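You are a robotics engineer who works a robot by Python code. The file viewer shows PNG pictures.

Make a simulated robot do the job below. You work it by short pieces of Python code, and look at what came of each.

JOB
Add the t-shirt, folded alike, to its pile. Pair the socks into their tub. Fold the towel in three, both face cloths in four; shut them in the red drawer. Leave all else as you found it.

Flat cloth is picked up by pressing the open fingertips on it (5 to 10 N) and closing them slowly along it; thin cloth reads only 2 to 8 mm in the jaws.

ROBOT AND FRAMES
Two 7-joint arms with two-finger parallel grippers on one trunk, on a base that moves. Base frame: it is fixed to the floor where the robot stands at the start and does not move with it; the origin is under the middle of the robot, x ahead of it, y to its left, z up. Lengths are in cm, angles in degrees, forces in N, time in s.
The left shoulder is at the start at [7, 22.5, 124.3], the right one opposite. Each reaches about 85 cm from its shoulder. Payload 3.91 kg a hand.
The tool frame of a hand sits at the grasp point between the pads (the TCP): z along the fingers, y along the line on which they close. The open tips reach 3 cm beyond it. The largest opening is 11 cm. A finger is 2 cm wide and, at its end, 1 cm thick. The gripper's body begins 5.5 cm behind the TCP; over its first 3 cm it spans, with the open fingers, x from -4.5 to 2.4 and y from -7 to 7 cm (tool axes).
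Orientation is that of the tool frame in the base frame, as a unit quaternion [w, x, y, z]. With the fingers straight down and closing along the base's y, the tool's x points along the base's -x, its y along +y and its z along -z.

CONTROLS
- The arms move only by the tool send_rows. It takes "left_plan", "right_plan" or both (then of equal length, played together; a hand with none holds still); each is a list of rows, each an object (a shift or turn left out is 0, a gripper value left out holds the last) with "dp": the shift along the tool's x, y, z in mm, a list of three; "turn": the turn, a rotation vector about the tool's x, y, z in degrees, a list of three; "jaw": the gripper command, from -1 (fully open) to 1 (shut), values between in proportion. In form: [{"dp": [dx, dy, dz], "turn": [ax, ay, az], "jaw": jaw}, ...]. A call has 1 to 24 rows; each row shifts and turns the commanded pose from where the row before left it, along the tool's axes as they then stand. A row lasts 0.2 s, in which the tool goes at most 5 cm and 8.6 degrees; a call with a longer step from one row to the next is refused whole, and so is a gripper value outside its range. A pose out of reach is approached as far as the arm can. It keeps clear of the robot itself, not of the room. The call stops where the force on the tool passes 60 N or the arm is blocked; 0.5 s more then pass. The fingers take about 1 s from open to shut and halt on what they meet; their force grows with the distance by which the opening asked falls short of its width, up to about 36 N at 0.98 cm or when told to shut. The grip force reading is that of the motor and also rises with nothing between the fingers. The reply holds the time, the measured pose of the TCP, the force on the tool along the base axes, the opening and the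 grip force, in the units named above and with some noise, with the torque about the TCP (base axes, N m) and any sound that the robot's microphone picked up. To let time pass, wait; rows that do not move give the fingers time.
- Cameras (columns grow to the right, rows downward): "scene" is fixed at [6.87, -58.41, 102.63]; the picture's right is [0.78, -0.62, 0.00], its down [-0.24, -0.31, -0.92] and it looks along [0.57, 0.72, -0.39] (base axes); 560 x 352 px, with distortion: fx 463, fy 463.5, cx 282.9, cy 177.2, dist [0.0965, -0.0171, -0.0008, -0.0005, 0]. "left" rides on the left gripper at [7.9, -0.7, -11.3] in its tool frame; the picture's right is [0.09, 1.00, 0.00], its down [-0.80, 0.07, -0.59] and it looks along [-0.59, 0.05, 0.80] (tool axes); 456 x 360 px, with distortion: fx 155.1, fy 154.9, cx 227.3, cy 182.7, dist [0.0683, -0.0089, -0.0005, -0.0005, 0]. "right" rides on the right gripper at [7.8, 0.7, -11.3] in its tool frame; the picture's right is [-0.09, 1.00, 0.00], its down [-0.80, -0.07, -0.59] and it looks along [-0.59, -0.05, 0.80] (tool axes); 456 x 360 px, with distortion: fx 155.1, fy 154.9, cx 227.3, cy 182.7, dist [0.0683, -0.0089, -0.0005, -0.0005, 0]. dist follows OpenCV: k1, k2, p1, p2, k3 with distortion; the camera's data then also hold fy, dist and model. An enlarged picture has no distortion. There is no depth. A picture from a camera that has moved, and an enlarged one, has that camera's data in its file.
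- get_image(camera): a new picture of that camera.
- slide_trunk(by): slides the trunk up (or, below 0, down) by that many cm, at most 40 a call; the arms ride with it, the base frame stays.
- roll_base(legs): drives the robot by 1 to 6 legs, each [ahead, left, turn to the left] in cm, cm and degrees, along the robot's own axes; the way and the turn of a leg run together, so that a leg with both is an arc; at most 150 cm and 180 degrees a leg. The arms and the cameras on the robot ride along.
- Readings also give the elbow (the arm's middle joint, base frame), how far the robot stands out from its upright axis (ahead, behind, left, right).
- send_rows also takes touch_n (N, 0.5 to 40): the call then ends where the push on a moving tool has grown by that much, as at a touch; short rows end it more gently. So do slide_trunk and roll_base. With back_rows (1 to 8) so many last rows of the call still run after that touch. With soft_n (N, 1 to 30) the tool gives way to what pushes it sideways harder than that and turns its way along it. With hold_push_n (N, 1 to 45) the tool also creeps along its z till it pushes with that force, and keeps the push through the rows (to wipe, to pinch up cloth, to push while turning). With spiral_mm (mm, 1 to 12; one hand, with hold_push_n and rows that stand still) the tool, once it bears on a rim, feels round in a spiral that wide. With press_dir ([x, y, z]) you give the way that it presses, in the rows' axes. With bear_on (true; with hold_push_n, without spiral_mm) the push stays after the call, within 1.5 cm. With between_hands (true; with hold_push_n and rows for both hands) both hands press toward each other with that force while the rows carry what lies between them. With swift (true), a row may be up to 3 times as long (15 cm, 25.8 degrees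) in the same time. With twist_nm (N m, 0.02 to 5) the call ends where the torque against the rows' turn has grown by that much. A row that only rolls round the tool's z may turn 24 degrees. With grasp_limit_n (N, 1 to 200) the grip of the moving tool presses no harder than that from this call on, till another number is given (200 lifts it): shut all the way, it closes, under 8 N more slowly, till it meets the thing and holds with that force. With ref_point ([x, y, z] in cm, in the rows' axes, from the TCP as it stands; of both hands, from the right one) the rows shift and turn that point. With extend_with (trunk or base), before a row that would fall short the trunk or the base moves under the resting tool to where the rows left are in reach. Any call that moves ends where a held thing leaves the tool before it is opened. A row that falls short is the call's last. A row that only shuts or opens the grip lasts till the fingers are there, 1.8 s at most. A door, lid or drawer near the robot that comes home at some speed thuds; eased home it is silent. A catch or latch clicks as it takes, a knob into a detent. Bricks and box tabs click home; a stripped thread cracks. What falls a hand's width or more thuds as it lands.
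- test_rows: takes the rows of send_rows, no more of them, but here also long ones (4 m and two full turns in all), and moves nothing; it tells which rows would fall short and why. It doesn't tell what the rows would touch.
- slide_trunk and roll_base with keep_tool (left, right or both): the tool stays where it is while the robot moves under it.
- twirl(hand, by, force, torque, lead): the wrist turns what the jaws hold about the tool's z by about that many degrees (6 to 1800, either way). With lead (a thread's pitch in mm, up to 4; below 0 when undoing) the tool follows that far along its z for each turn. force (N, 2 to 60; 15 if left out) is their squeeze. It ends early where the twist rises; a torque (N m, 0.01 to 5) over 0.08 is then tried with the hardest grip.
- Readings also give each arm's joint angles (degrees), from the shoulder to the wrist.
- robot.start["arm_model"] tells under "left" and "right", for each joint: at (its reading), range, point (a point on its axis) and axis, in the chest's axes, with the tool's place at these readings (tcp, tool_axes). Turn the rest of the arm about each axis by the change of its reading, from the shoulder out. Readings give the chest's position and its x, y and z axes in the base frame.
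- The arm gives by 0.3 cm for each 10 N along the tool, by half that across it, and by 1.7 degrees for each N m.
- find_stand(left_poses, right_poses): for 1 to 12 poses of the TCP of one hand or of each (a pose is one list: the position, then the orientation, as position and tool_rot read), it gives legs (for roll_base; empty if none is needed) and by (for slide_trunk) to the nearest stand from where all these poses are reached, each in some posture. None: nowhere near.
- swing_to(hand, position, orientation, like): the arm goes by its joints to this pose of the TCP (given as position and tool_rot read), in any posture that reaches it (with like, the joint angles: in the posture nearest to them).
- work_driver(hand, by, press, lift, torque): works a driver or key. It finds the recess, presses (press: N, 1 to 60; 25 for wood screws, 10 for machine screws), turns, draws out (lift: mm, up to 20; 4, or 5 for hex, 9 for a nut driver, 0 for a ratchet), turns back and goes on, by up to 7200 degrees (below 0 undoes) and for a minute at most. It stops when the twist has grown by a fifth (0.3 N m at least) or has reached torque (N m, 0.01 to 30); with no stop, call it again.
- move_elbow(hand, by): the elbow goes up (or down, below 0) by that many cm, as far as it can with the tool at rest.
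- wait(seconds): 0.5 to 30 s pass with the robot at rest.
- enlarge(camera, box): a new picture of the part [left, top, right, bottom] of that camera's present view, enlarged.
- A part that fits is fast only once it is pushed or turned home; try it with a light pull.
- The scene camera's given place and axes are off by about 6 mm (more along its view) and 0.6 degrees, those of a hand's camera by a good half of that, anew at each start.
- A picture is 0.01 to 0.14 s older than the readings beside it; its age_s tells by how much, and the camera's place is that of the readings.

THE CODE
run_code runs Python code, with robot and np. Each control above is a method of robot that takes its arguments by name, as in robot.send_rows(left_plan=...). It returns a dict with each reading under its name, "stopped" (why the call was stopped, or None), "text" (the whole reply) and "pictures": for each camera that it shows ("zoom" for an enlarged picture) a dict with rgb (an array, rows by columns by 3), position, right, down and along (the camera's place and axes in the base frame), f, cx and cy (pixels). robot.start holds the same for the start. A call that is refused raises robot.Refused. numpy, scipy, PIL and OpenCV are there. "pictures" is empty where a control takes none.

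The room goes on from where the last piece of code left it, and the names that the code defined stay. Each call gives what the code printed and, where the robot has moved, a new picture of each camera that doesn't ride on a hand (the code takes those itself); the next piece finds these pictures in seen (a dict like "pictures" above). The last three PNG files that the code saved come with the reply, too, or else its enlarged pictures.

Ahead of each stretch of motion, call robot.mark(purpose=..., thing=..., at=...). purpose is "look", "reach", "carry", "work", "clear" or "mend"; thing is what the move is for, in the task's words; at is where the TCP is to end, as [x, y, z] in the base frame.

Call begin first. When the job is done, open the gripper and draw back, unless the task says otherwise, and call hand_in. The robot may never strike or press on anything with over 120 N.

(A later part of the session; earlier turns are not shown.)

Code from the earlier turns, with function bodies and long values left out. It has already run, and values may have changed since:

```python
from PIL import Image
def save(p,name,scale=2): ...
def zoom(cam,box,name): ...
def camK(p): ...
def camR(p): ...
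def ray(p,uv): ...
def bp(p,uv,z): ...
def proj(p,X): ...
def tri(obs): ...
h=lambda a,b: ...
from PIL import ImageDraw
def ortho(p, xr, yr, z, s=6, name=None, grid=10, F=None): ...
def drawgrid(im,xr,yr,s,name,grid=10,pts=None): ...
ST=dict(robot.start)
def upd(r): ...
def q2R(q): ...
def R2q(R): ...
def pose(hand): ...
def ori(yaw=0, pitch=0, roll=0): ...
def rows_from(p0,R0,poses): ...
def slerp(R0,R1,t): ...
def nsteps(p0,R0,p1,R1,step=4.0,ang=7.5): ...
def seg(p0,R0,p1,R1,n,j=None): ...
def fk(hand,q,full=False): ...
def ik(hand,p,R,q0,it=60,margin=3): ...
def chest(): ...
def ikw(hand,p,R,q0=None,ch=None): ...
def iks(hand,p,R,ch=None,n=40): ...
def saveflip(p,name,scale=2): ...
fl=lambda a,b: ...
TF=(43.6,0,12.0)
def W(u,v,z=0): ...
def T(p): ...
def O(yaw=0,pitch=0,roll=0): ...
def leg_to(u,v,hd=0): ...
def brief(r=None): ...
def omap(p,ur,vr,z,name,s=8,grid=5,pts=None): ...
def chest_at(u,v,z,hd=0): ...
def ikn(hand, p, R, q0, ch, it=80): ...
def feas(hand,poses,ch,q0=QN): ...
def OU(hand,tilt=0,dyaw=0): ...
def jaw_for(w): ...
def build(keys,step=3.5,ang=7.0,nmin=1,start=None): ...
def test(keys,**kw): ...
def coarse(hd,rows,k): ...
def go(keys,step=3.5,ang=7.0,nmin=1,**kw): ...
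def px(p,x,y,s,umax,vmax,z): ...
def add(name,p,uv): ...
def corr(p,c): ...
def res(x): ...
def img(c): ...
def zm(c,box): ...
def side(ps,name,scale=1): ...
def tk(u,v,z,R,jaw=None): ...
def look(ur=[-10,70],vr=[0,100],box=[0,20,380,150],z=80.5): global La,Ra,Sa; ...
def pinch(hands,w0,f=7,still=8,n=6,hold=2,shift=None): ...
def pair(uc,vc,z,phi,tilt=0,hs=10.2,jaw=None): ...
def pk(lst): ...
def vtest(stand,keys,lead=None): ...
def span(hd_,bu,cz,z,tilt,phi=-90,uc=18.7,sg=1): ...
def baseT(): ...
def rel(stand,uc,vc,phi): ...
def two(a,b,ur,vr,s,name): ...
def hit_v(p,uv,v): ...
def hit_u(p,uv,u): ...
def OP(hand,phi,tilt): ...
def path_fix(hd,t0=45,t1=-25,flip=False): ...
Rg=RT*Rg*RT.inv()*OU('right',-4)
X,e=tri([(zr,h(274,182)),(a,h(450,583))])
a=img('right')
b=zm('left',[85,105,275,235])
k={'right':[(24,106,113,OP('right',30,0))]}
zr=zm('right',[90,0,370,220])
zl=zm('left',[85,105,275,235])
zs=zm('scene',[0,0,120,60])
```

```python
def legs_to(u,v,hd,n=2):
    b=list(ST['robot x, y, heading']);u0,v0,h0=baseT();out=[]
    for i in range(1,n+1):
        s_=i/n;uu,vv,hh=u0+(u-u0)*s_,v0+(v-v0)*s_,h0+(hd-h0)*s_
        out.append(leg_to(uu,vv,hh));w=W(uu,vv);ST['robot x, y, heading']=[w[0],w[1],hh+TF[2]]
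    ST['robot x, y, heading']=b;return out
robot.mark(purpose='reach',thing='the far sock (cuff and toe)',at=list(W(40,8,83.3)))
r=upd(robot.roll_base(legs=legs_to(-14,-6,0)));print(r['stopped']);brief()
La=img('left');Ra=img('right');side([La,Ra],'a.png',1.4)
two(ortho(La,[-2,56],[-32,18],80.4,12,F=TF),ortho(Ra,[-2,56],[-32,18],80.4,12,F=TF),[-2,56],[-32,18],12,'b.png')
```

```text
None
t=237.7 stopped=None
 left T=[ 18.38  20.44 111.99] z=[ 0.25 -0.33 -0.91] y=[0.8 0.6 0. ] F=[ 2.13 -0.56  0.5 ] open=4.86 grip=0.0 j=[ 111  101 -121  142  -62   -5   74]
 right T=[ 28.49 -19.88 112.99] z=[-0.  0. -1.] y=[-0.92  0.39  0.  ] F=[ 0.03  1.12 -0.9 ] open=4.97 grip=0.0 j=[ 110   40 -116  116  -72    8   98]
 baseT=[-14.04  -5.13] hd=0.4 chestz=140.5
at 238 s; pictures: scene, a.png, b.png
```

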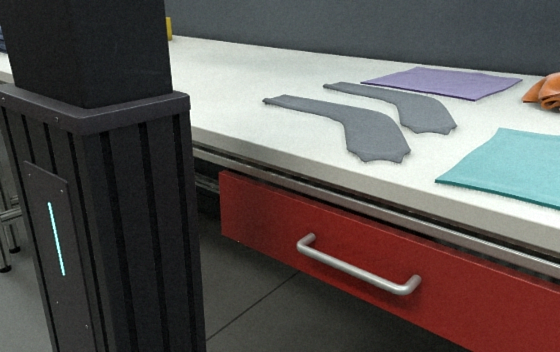

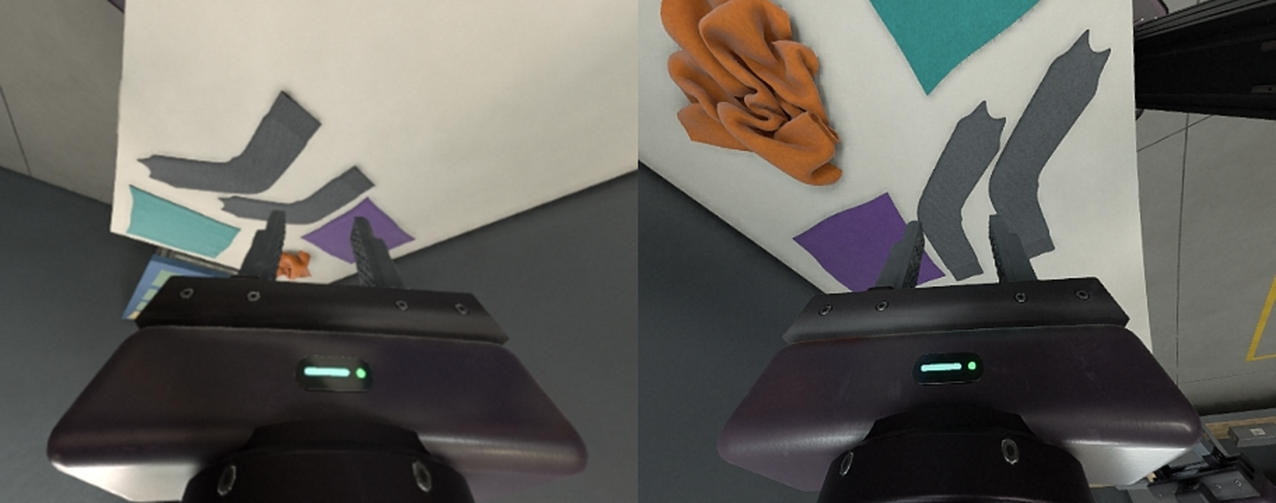

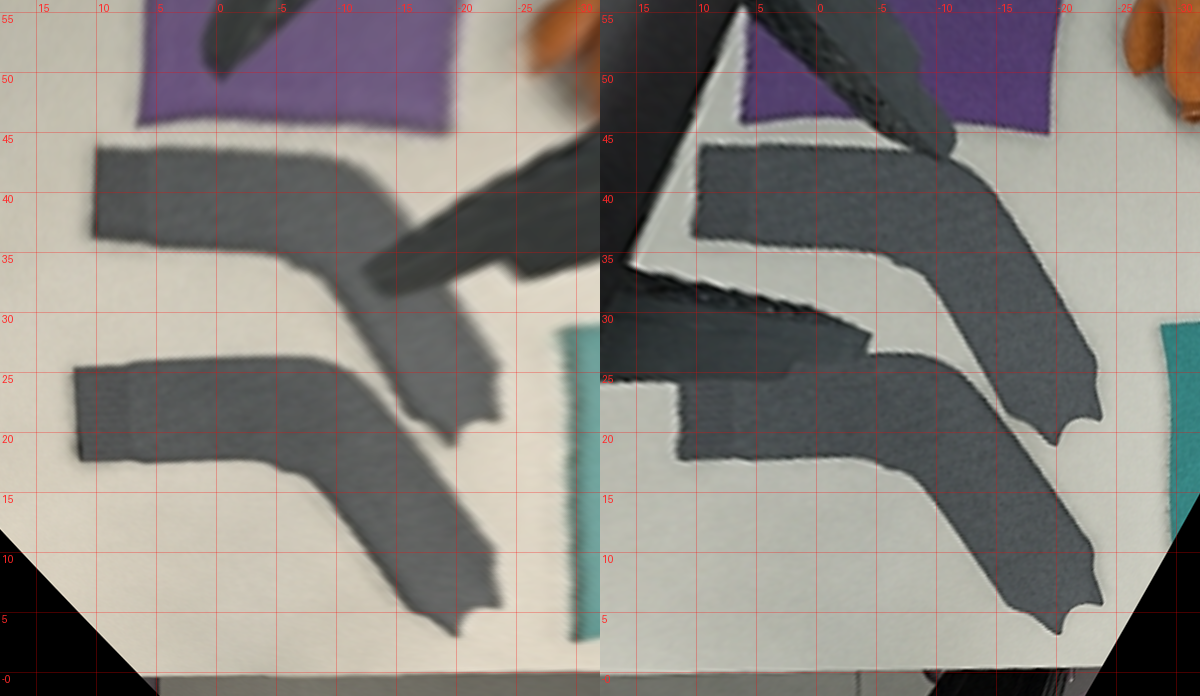

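```python
k={'left':[(38.5,8.5,92,O(-6),jaw_for(4.0)),(39.9,7.4,84.2,O(-3))],'right':[(24.5,-20.1,92,O(114),jaw_for(4.0)),(23.8,-20.1,84.2,O(120))]}
if 'every' in test(k):
    go(k);brief()
    a=zm('left',[130,60,330,220]);b=zm('right',[130,60,330,220])
    pinch(['left','right'],4.0,f=7,still=7,n=5,shift={'left':(-0.1,-1.5),'right':(1.3,0.75)})
    c=zm('left',[130,60,330,220]);d=zm('right',[130,60,330,220]);side([a,b],'a.png',1.2);side([c,d],'b.png',1.2)
```

```text
12 rows: every row is in reach
EXTRA ["left joints allow a turn about the tool's z of: [320.0, -180.0]", "right joints allow a turn about the tool's z of: [330.0, -210.0]"]
t=241.1 stopped=None
 left T=[39.93  7.26 84.17] z=[ 0.  0. -1.] y=[0.05 1.   0.  ] F=[0.94 1.54 1.9 ] open=4.18 grip=0.0 j=[  69    7 -122   45  -50    7  133]
 right T=[ 23.8  -20.14  84.17] z=[ 0. -0. -1.] y=[-0.87 -0.5  -0.  ] F=[ 0.77 -1.19  0.6 ] open=3.98 grip=0.0 j=[  70   30 -124   90  -46  -18   29]
 baseT=[-14.04  -5.13] hd=0.4 chestz=140.4
[]
t=244.8 stopped=None
 left T=[39.94  5.8  83.25] z=[-0. -0. -1.] y=[ 0.05  1.   -0.  ] F=[1.52 2.85 7.3 ] open=0.31 grip=35.8 j=[  67    3 -122   39  -50    8  132]
 right T=[ 25.07 -19.24  83.24] z=[-0.  0. -1.] y=[-0.87 -0.5  -0.  ] F=[-2.99 -1.1   5.1 ] open=0.35 grip=23.5 j=[  68   27 -123   85  -45  -16   28]
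 baseT=[-14.04  -5.13] hd=0.4 chestz=140.4
at 245 s; pictures: scene, a.png, b.png
```

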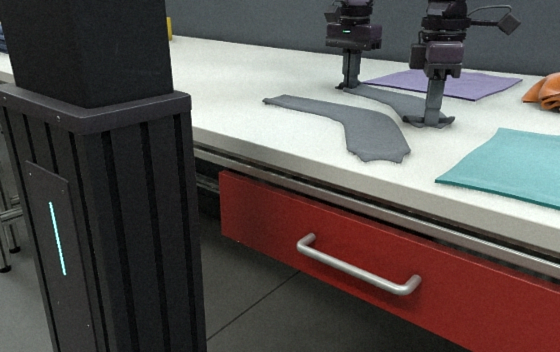

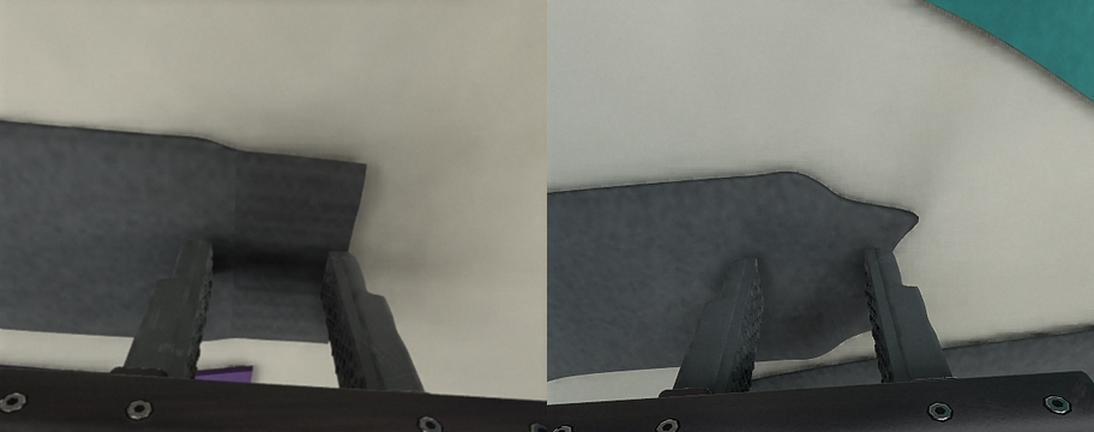

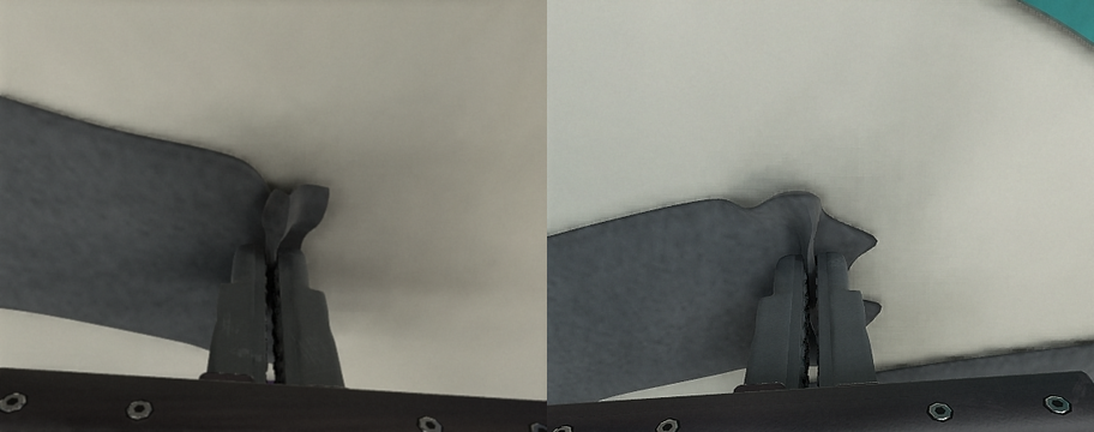

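```python
robot.mark(purpose='carry',thing='the far sock, onto the near one',at=list(W(21.7,7.3,84.3)))
n_=np.array([0.9,-0.44]);tL=np.array([21.7,7.3]);tR=np.array([9.0,-18.85])
def sk(d,z): return {'left':(*(tL+n_*d),z+3,O(2)),'right':(*(tR+n_*d),z+3,O(126))}
k=pk([{'left':(39.5,5,92,O(-3)),'right':(24.9,-20,92,O(120))},{'left':(34.5,4.8,96.5,O(0)),'right':(20.8,-20.8,96.5,O(123))},sk(8.5,92.3),sk(6.8,88.8),sk(3.3,85),sk(0,81.3)])
if 'every' in test(k,step=2):
    go(k,step=2);brief()
    La=img('left');Ra=img('right');side([La,Ra],'a.png',1.4);zs=zm('scene',[240,70,440,190]);save(zs,'c.png');omap(zs,[-2,40],[-32,18],80.7,'b.png',14)
```

```text
18 rows: every row is in reach
EXTRA ["left joints allow a turn about the tool's z of: [340.0, -200.0]", "right joints allow a turn about the tool's z of: [330.0, -210.0]"]
t=249.5 stopped=None
 left T=[21.7   7.32 84.06] z=[ 0.  0. -1.] y=[-0.03  1.    0.  ] F=[ 1.27 -0.27  1.2 ] open=0.31 grip=36.6 j=[  65   28 -118   90  -50  -23  152]
 right T=[  9.06 -18.81  84.13] z=[-0. -0. -1.] y=[-0.81 -0.58  0.  ] F=[-0.12 -0.08  1.5 ] open=0.35 grip=23.4 j=[  60   35 -126  108  -43  -39   29]
 baseT=[-14.04  -5.13] hd=0.4 chestz=140.4
at 250 s; pictures: scene, a.png, c.png, b.png
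```

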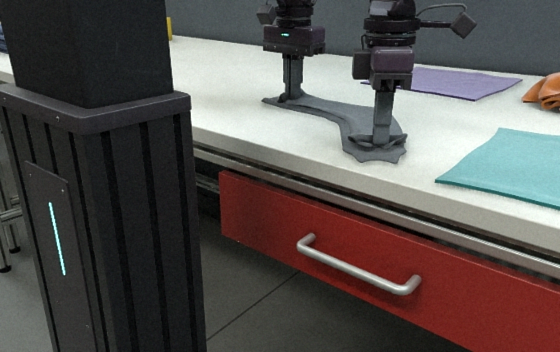

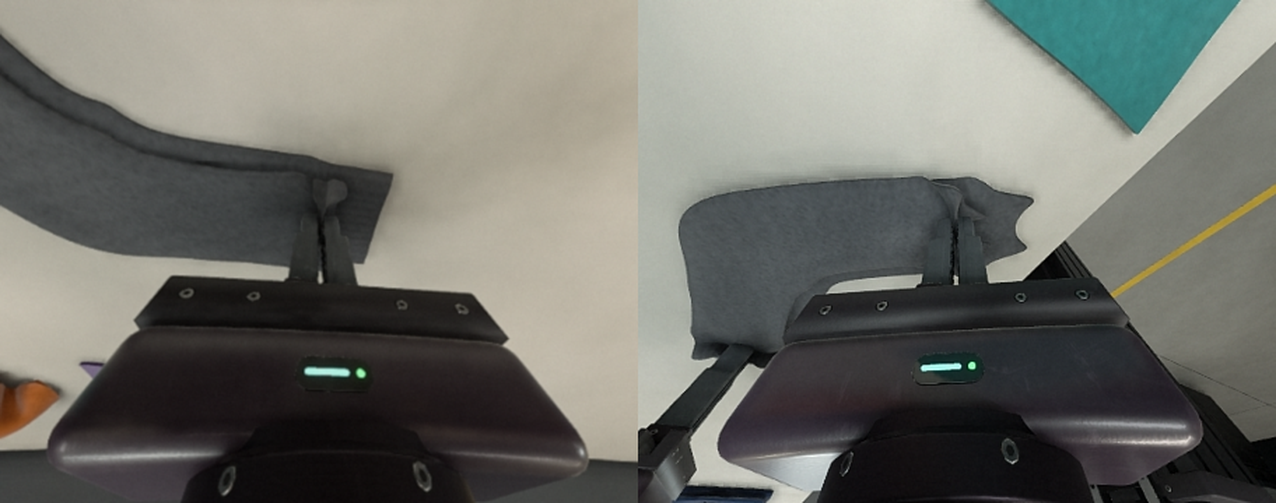

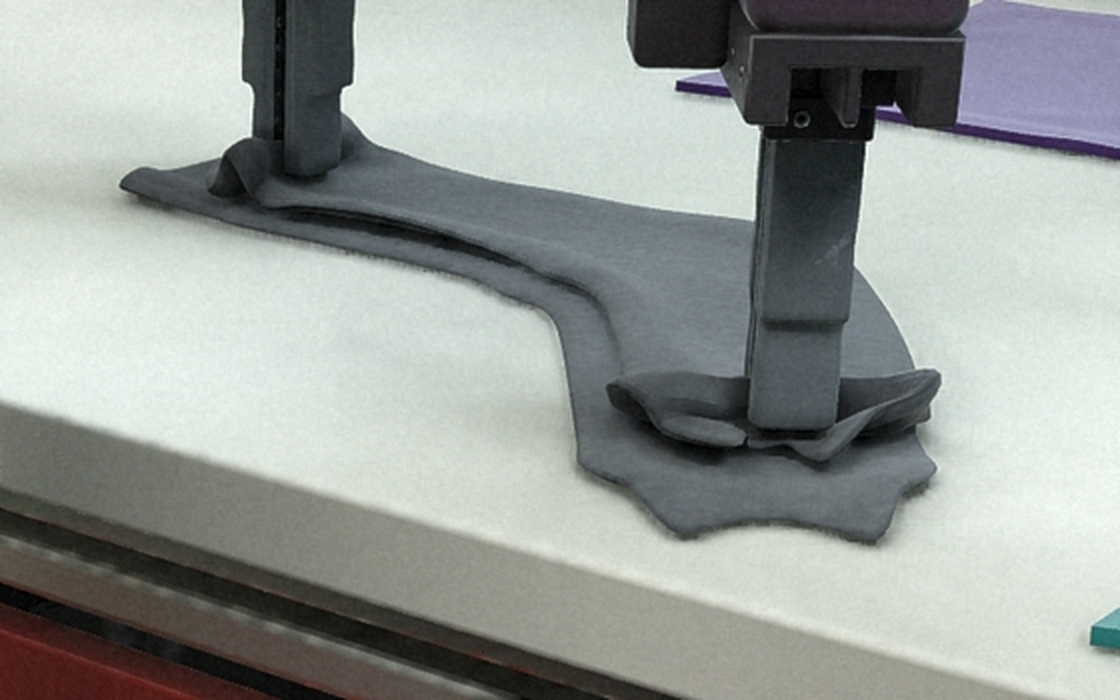

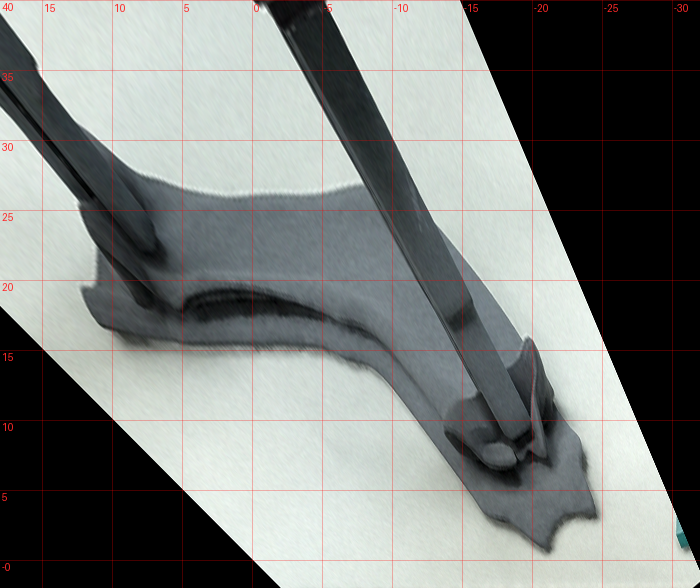

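```python
go({'left':[(21.2,7.9,84.2)],'right':[(7.9,-19.0,84.2)]},step=0.6)
robot.mark(purpose='clear',thing='the socks',at=list(W(22,-2,100)))
go({'left':[(21.2,8.9,84.3,None,jaw_for(2.5)),(21.2,10,84.8,None,jaw_for(4.5)),(21.2,10,89,None,jaw_for(5))],'right':[(7.1,-19.6,84.3,None,jaw_for(2.5)),(6.2,-20.2,84.8,None,jaw_for(4.5)),(6.2,-20.4,89,None,jaw_for(5))]},step=1.1)
k={'left':[(21,-4,98,O(-20),jaw_for(6))],'right':[(14,-36,100,O(100))]}
if 'every' in test(k): go(k)
brief()
La=img('left');Ra=img('right');side([La,Ra],'a.png',1.4);zs=zm('scene',[240,70,440,190]);save(zs,'c.png');two(ortho(La,[-2,40],[-32,18],80.6,12,F=TF),ortho(Ra,[-2,40],[-32,18],80.6,12,F=TF),[-2,40],[-32,18],12,'b.png')
```

```text
EXTRA ["left joints allow a turn about the tool's z of: [340.0, -200.0]", "right joints allow a turn about the tool's z of: [330.0, -210.0]"]
EXTRA ["left joints allow a turn about the tool's z of: [340.0, -20.0]", "right joints allow a turn about the tool's z of: [340.0, -220.0]"]
6 rows: every row is in reach
EXTRA ["left joints allow a turn about the tool's z of: [350.0, -20.0]", "right joints allow a turn about the tool's z of: [140.0, -200.0]"]
t=255.2 stopped=None
 left T=[20.95 -4.04 97.99] z=[ 0.    0.01 -1.  ] y=[0.33 0.94 0.01] F=[ 2.68 -0.37  1.  ] open=5.83 grip=0.1 j=[  79   14 -110  102  -70  -15  158]
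 right T=[ 13.98 -36.05 100.07] z=[ 0.  0. -1.] y=[-0.98 -0.18 -0.  ] F=[ 1.49 -3.08  0.3 ] open=4.86 grip=0.0 j=[  79   84 -113  130  -63  -22   31]
 baseT=[-14.04  -5.13] hd=0.4 chestz=140.4
at 255 s; pictures: scene, a.png, c.png, b.png
```

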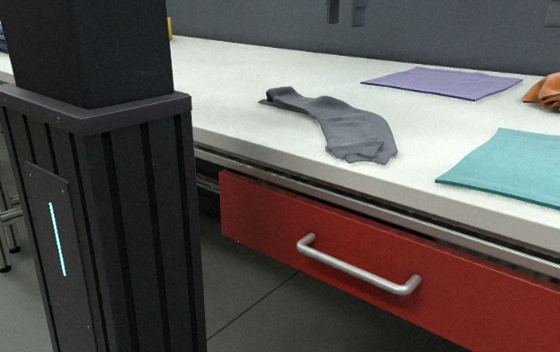

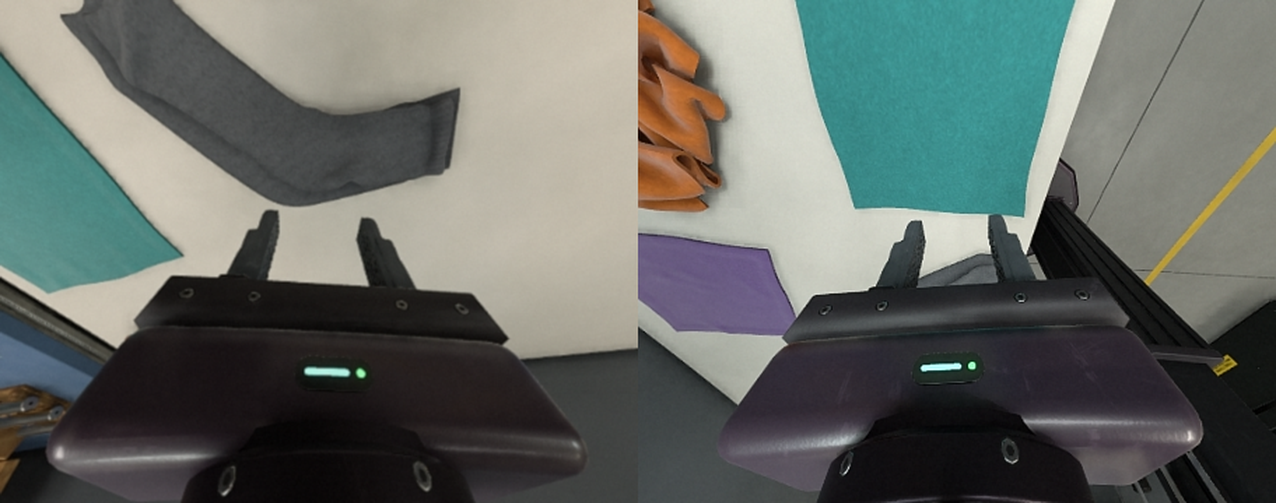

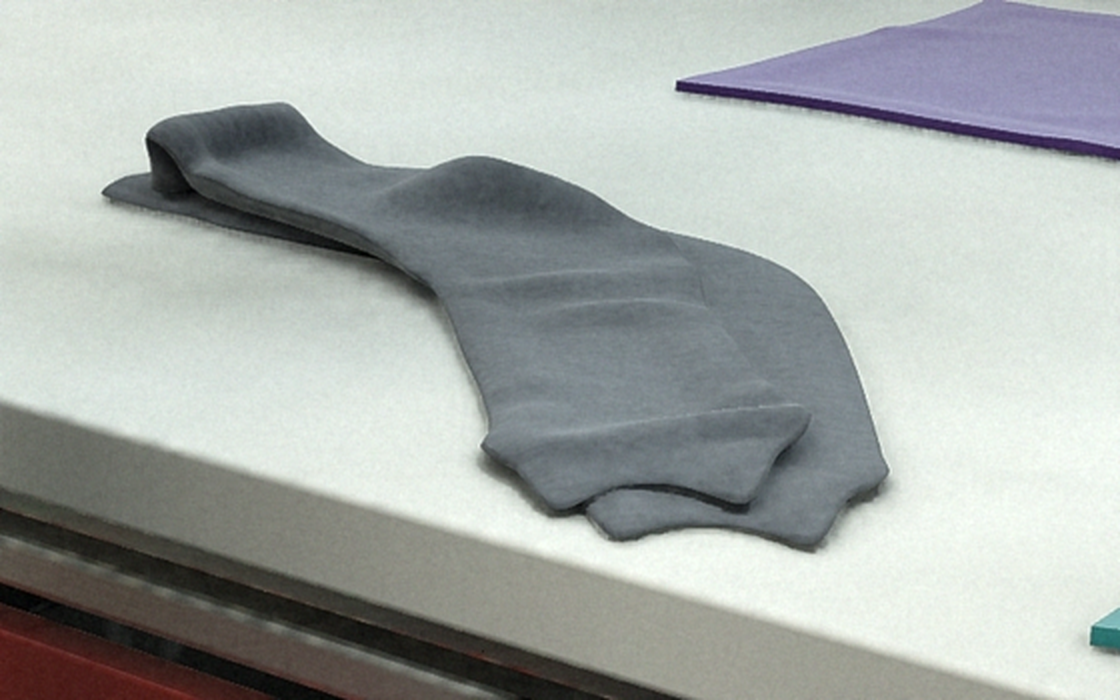

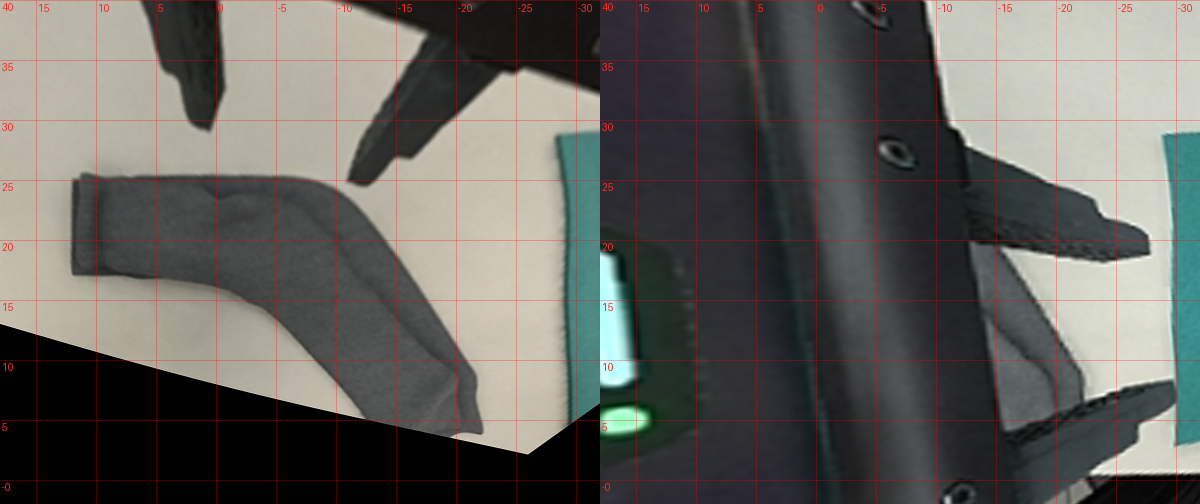

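```python
zl=zm('left',[20,0,340,170]);omap(zl,[0,32],[-28,16],80.5,'a.png',22)
k={'left':[(12,-8,90,O(-45),jaw_for(3.6)),(10.6,-8.9,84,O(-48))]}
test(k)
print(vtest((-14,-5.1,0.4,140.4),{'left':[(10.6,-8.9,83.2,O(-48)),(12.3,-11,85,O(-48)),(21,-8,90,O(-27)),(21,-8,83.2,O(-27)),(25,-5,108,O(-27))]}))
```

```text
6 rows: every row is in reach
ok
at 255 s; pictures: scene, a.png
```

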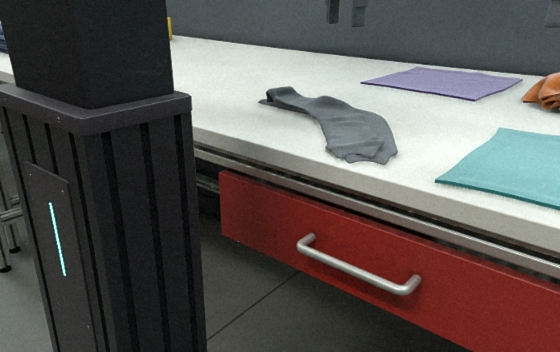

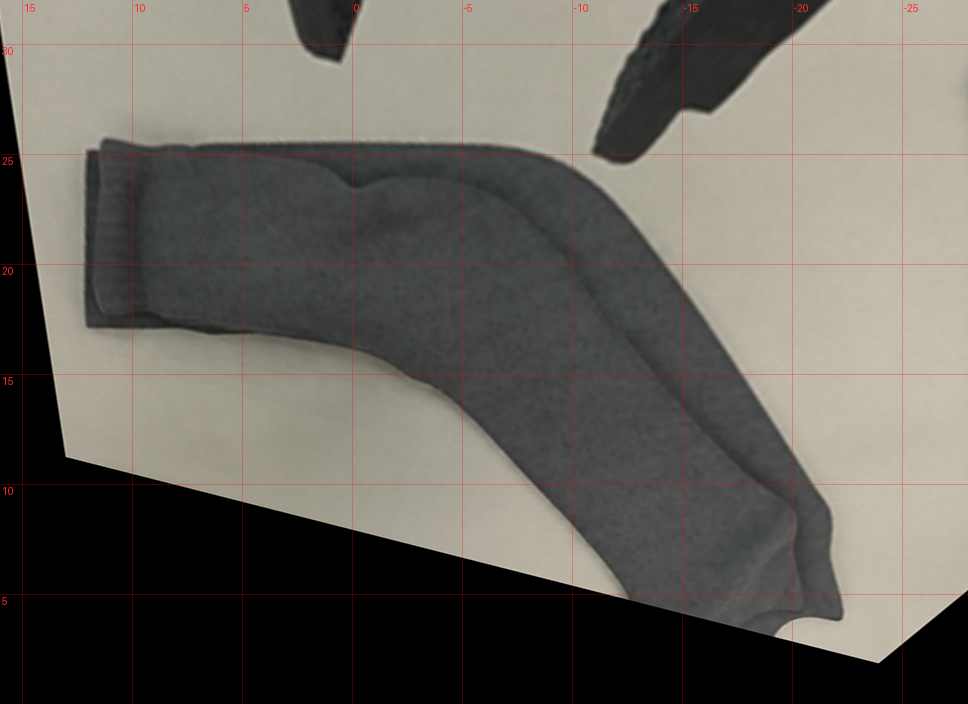

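```python
zs=zm('scene',[270,75,380,145]);save(zs,'c.png')
I=Image.open('c.png');d=ImageDraw.Draw(I)
for q,col in zip([(354,189),(430,176),(500,195),(560,250),(105,139)],['red','yellow','lime','cyan','magenta']):
    uv0=px(zl,*q,22,32,16,80.5)
    for z in (80.5,81.5,82.5,83.5):
        X=bp(zl,uv0,z);uv=proj(zs,X)[0]*2;d.ellipse([uv[0]-4,uv[1]-4,uv[0]+4,uv[1]+4],outline=col)
    print(col,[T(bp(zl,uv0,z)).round(1).tolist() for z in(81.5,82.5)])
I.save('c.png')
```

```text
red [[23.1, -0.2, 81.5], [22.7, -0.2, 82.5]]
yellow [[23.6, -3.5, 81.5], [23.3, -3.5, 82.5]]
lime [[22.8, -6.6, 81.5], [22.4, -6.4, 82.5]]
cyan [[20.4, -9.2, 81.5], [20.1, -9.0, 82.5]]
magenta [[25.2, 10.8, 81.5], [24.8, 10.3, 82.5]]
at 255 s; pictures: c.png
```

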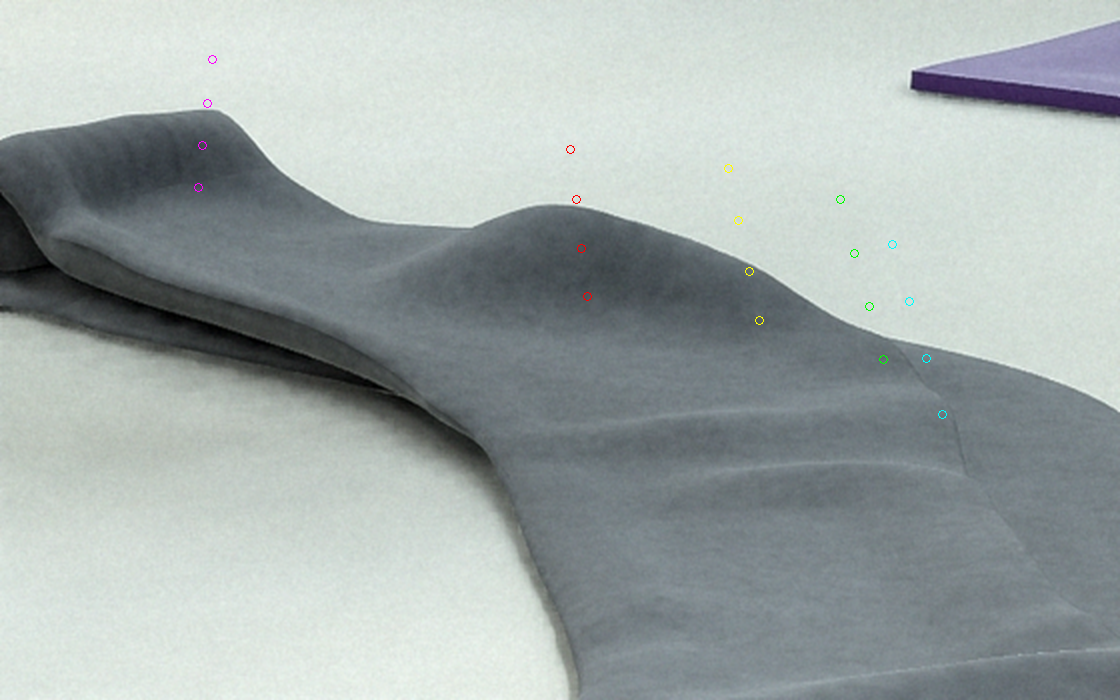

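```python
robot.mark(purpose='reach',thing='the pair of socks (at the ankle)',at=list(W(19.3,-7,83.5)))
k={'left':[(19.3,-7,84.6,O(-27),jaw_for(6.2))],'right':[(14,-36,100,O(85,25))]}
if 'every' in test(k):
    go(k,step=3)
    pinch(['left'],6.2,f=9,still=7,n=8)
    a=zm('left',[110,60,350,220]);b=img('right');side([a,b],'a.png',1.4);save(zm('scene',[240,70,440,190]),'c.png')
```

```text
5 rows: every row is in reach
EXTRA ["left joints allow a turn about the tool's z of: [330.0, -200.0]", "right joints allow a turn about the tool's z of: [150.0, -190.0]"]
['left_mean force: [1.81, 0.61, 7.46]', 'right_mean force: [-1.2, 0.23, 0.55]']
t=263.6 stopped=None
 left T=[19.31 -7.06 83.38] z=[-0.   -0.01 -1.  ] y=[ 0.46  0.89 -0.01] F=[ 1.17 -0.25  9.5 ] open=0.64 grip=27.9 j=[  63    2 -120   77  -54  -20  138]
 right T=[ 14.01 -36.02  99.98] z=[ 0.04  0.42 -0.91] y=[-1.    0.09 -0.  ] F=[-1.03  0.42  0.6 ] open=4.86 grip=0.1 j=[  76   97 -114  123  -45    4   24]
 baseT=[-14.04  -5.13] hd=0.4 chestz=140.5
at 264 s; pictures: scene, a.png, c.png
```

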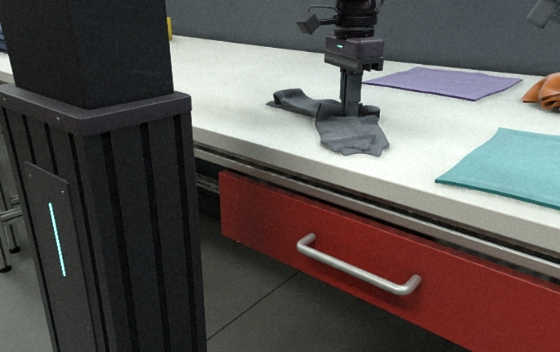

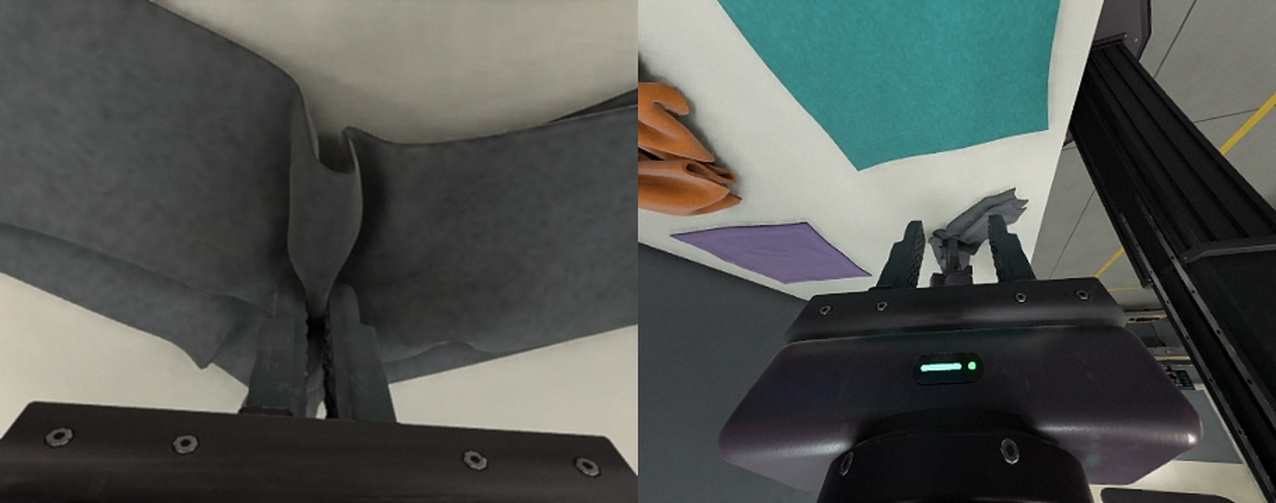

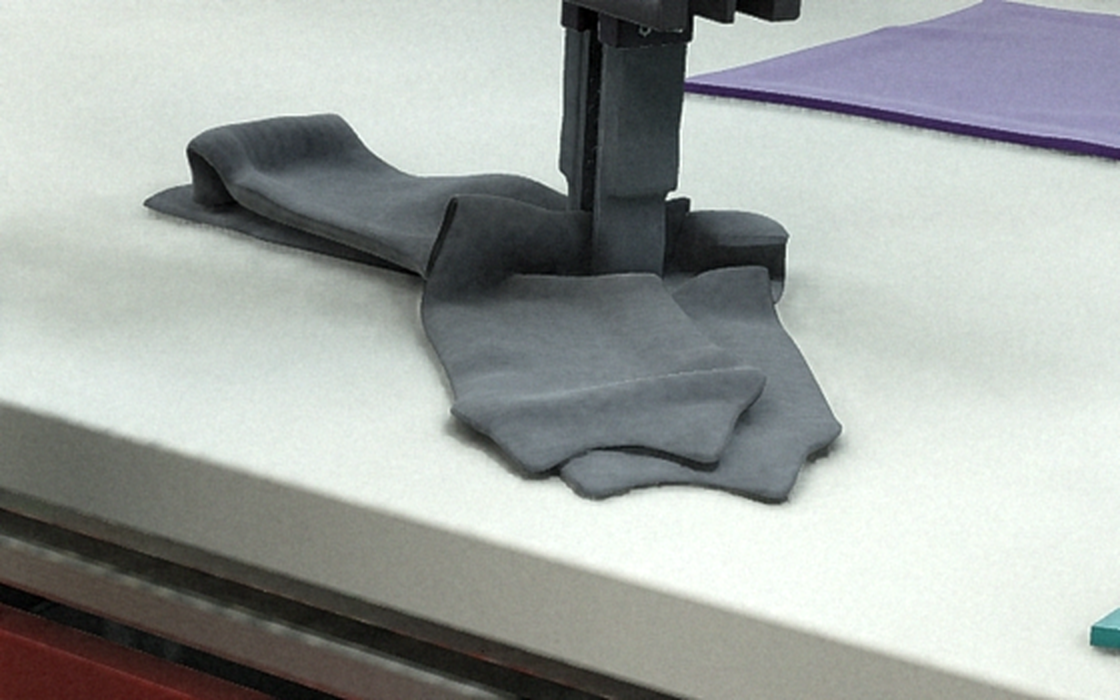

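```python
robot.mark(purpose='carry',thing='the pair of socks, to the SOCKS tub',at=list(W(57,119,86)))
k={'left':[(19.5,-6.5,96,O(-25,3)),(25,0,107,O(-15,10)),(31,8,112,O(-5,15))],'right':[(15,-35,103,O(82,25)),(19,-32,107,O(76,28)),(24,-30,108,O(72,30))]}
if 'every' in test(k,step=2.5):
    go(k,step=2.5);brief()
    a=zm('left',[110,0,350,220]);b=zm('right',[130,80,330,230]);side([a,b],'a.png',1.4);save(zm('scene',[240,0,480,150]),'c.png')
```

```text
16 rows: every row is in reach
EXTRA ["left joints allow a turn about the tool's z of: [340.0, -10.0]", "right joints allow a turn about the tool's z of: [120.0, -220.0]"]
t=267.4 stopped=None
 left T=[ 31.     8.04 111.81] z=[ 0.25 -0.02 -0.97] y=[0.09 1.   0.  ] F=[ 0.81 -0.99 -0.4 ] open=0.64 grip=28.8 j=[  96   41 -103  118  -75  -14  160]
 right T=[ 24.04 -29.89 107.99] z=[ 0.15  0.48 -0.87] y=[-0.95  0.31  0.  ] F=[ 0.79 -1.09  0.1 ] open=4.86 grip=0.1 j=[  87   88 -107  125  -50    7   53]
 baseT=[-14.04  -5.13] hd=0.4 chestz=140.4
at 269 s; pictures: scene, a.png, c.png
```

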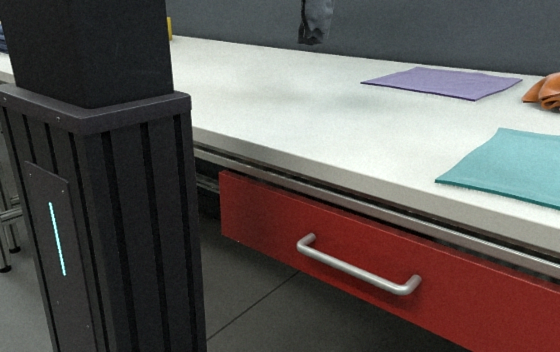

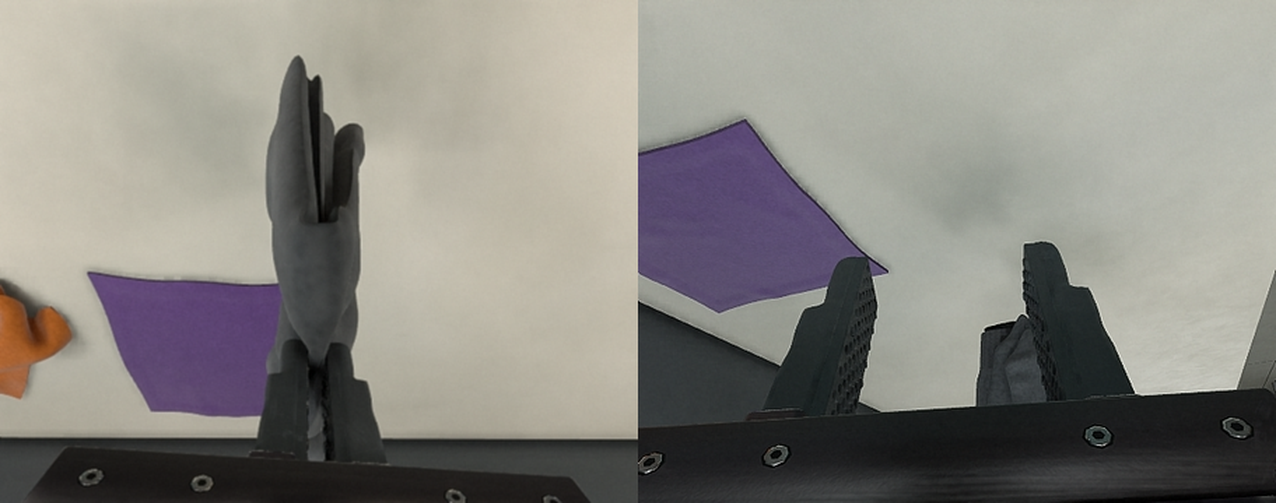

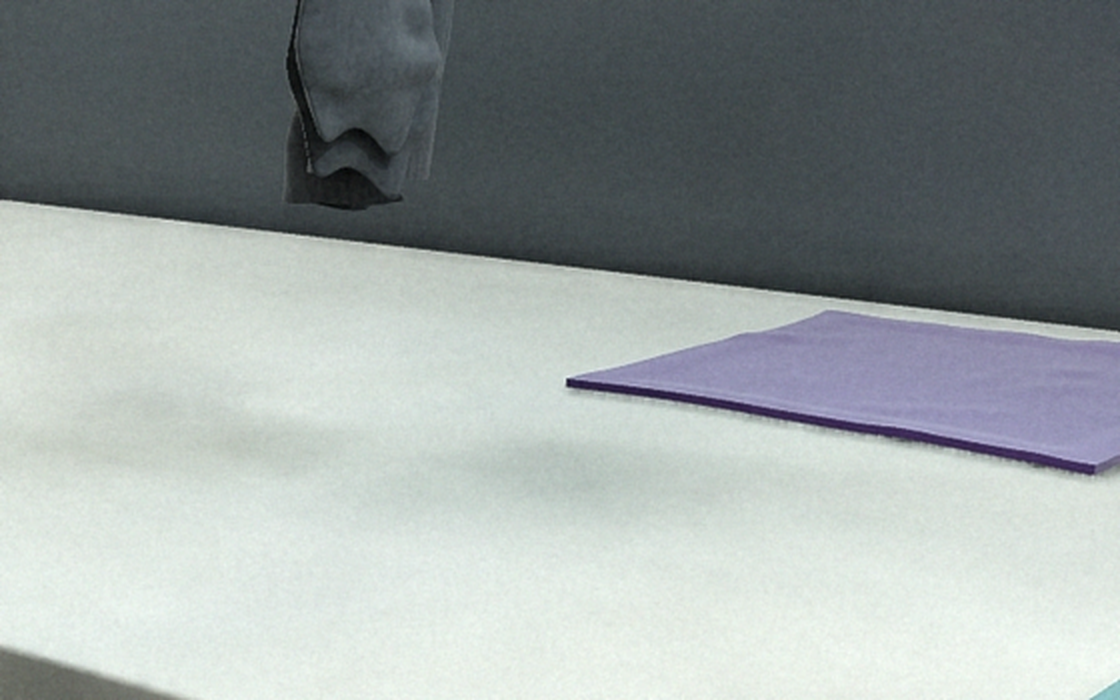

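```python
zs=zm('scene',[240,0,480,150]);print(hit_v(zs,h(285,203),9),hit_v(zs,h(430,180),9),hit_v(zs,h(350,209),9.5),hit_v(zs,h(325,142),7),hit_v(zs,h(455,10),8))
for st in[(-9,93,0,140.4),(-9,93,0,132),(-8,93,0,128)]:
    print(st,vtest(st,{'left':[tk(56,104,109,O(0,15)),tk(56,104,98.5,O(0,15)),tk(56,112,91,O(0,15)),tk(56,119.5,82.5,O(0,15,-15)),tk(55,118,95,O(0,15))]}))
```

```text
[26.36  9.   90.41] [36.98  9.   90.42] [31.63  9.5  89.62] [26.37  7.   92.98] [36.88  8.   97.65]
(-9, 93, 0, 140.4) ok
(-9, 93, 0, 132) ok
(-8, 93, 0, 128) ok
at 270 s; pictures: scene, 498_zoom.png
```

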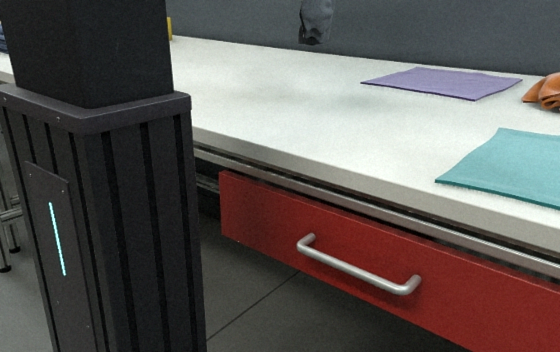

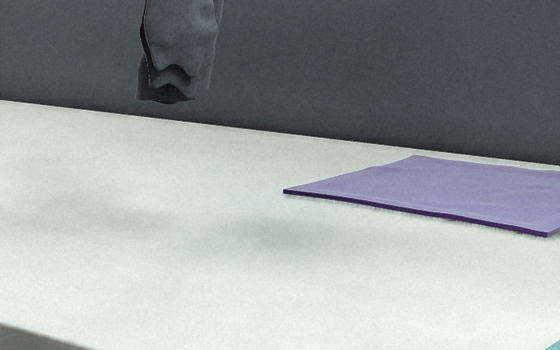

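```python
k={'left':[tk(49.5,5,113.5,O(0,15))]}
if 'every' in test(k,step=2.5):
    go(k,step=2.5)
    r=upd(robot.roll_base(legs=[leg_to(-9,92.5,0)]));print(r['stopped']);brief()
    a=img('left');b=img('right');side([a,b],'a.png',1.4);zs=zm('scene',[50,0,210,80]);save(zs,'c.png');omap(a,[35,80],[90,135],80.4,'b.png',14)
```

```text
8 rows: every row is in reach
EXTRA ["left joints allow a turn about the tool's z of: [340.0, -30.0]"]
None
t=277.3 stopped=None
 left T=[ 55.17  99.03 116.45] z=[ 0.26 -0.01 -0.97] y=[ 0.03  1.   -0.  ] F=[1.11 0.89 0.1 ] open=0.64 grip=27.9 j=[ 100   19 -103   71  -74    0  142]
 right T=[ 29.34  64.97 107.94] z=[ 0.17  0.47 -0.87] y=[-0.94  0.34  0.  ] F=[-0.04 -0.2   1.2 ] open=4.86 grip=0.1 j=[  87   88 -107  125  -50    7   53]
 baseT=[-7.83 91.07] hd=-1.4 chestz=140.4
at 278 s; pictures: scene, a.png, c.png, b.png
```

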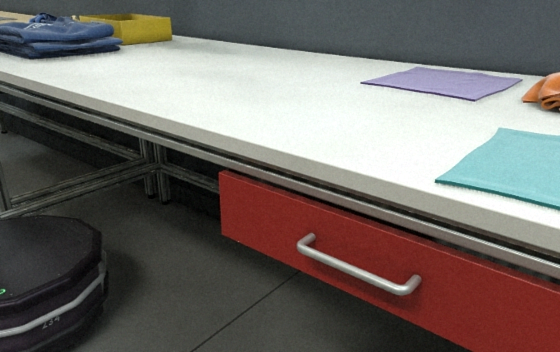

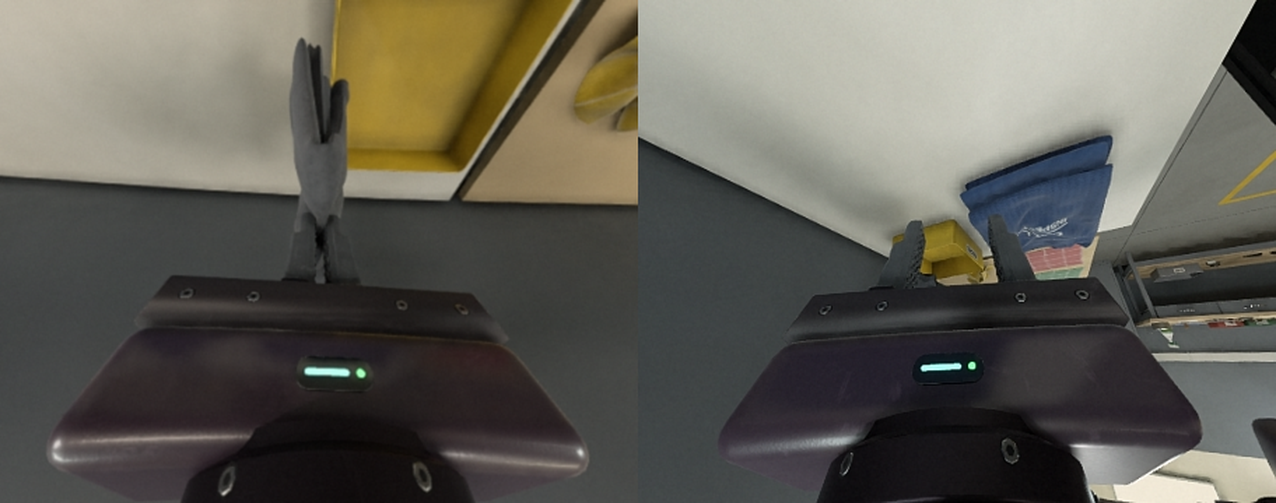

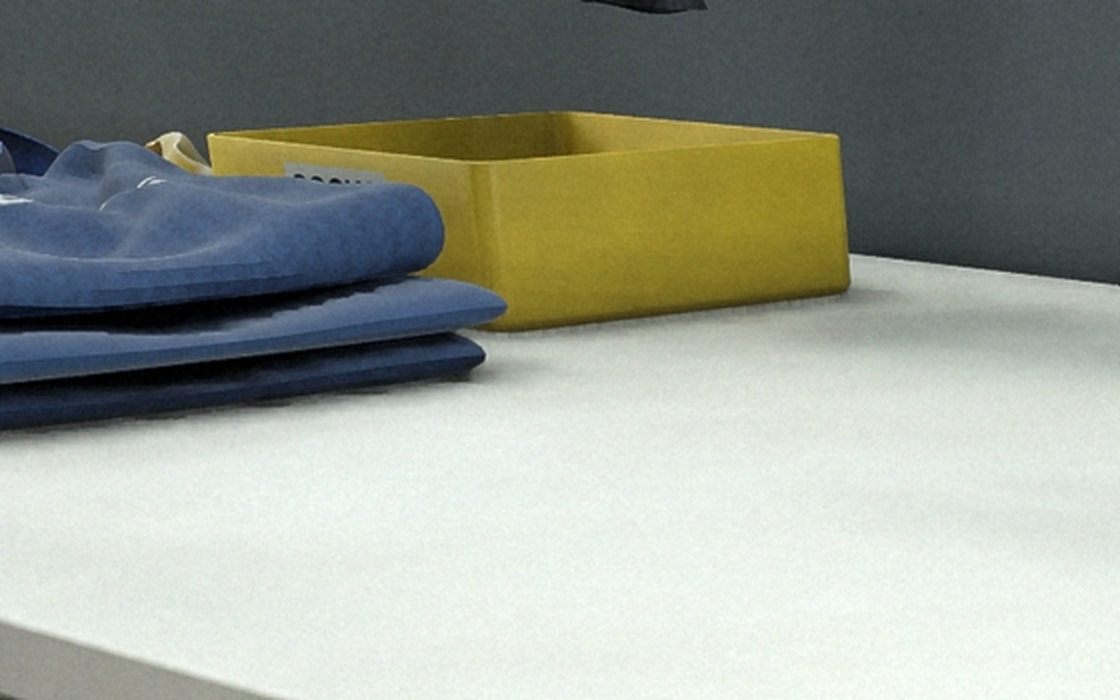

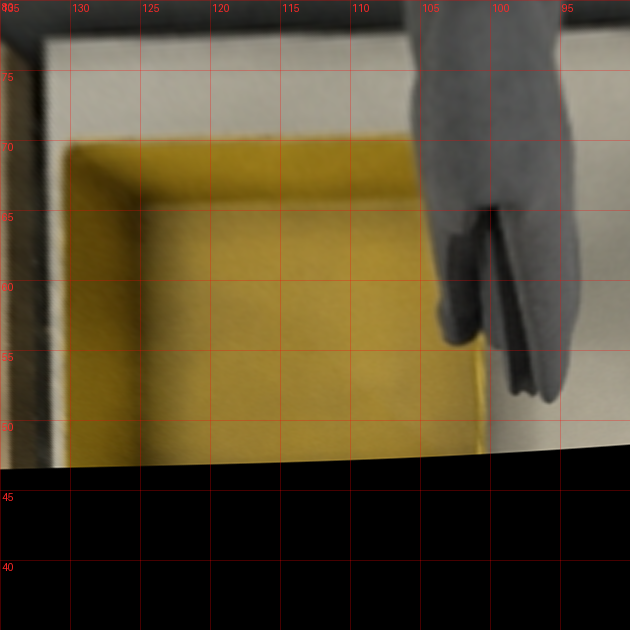

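```python
k={'left':[tk(55.3,103.8,110,O(0,15)),tk(55.3,104,99.6,O(0,15)),tk(55.3,108,96.5,O(0,15)),tk(55.3,114.5,90,O(0,15,-4)),tk(55.3,119.5,82.8,O(0,15,-8))]}
if 'every' in test(k,step=2):
    go(k,step=2);brief()
    a=img('left')
    robot.mark(purpose='clear',thing='the socks in their tub',at=list(W(52,112,106)))
    go({'left':[tk(55.3,119.6,83.1,O(0,15,-8),jaw_for(2.2)),tk(55.3,119.8,84.5,O(0,15,-6),jaw_for(3.6)),tk(55,119.5,90,O(0,15,-2),jaw_for(4))]},step=1.2)
    go({'left':[tk(54,112,104,O(0,8),jaw_for(6))]});brief()
    b=zm('left',[100,0,356,200]);side([a,b],'a.png',1.4);omap(b,[40,70],[96,130],81,'b.png',20)
```

```text
20 rows: every row is in reach
EXTRA ["left joints allow a turn about the tool's z of: [310.0, -320.0]"]
t=283.0 stopped=None
 left T=[ 54.52 120.09  85.61] z=[ 0.26 -0.14 -0.96] y=[ 0.04  0.99 -0.13] F=[0.84 0.13 1.  ] open=0.62 grip=28.8 j=[  66   30 -113   42  -33   11  114]
 right T=[ 29.35  65.15 107.98] z=[ 0.17  0.47 -0.87] y=[-0.94  0.34  0.  ] F=[ 1.34  0.53 -0.3 ] open=4.86 grip=0.0 j=[  87   88 -107  125  -50    7   53]
 baseT=[-7.82 91.09] hd=-1.4 chestz=140.4
EXTRA ["left joints allow a turn about the tool's z of: [310.0, -240.0]"]
EXTRA ["left joints allow a turn about the tool's z of: [320.0, -50.0]"]
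t=286.8 stopped=None
 left T=[ 53.64 111.87 107.03] z=[ 0.14  0.01 -0.99] y=[0.   1.   0.01] F=[-0.54  0.83  0.2 ] open=6.03 grip=0.0 j=[  93   32 -110   71  -68    3  132]
 right T=[ 29.37  65.15 107.97] z=[ 0.17  0.47 -0.87] y=[-0.94  0.34  0.  ] F=[ 1.03 -0.42  0.  ] open=4.86 grip=0.1 j=[  87   88 -107  125  -50    7   53]
 baseT=[-7.82 91.09] hd=-1.4 chestz=140.4
at 287 s; pictures: scene, a.png, b.png
```

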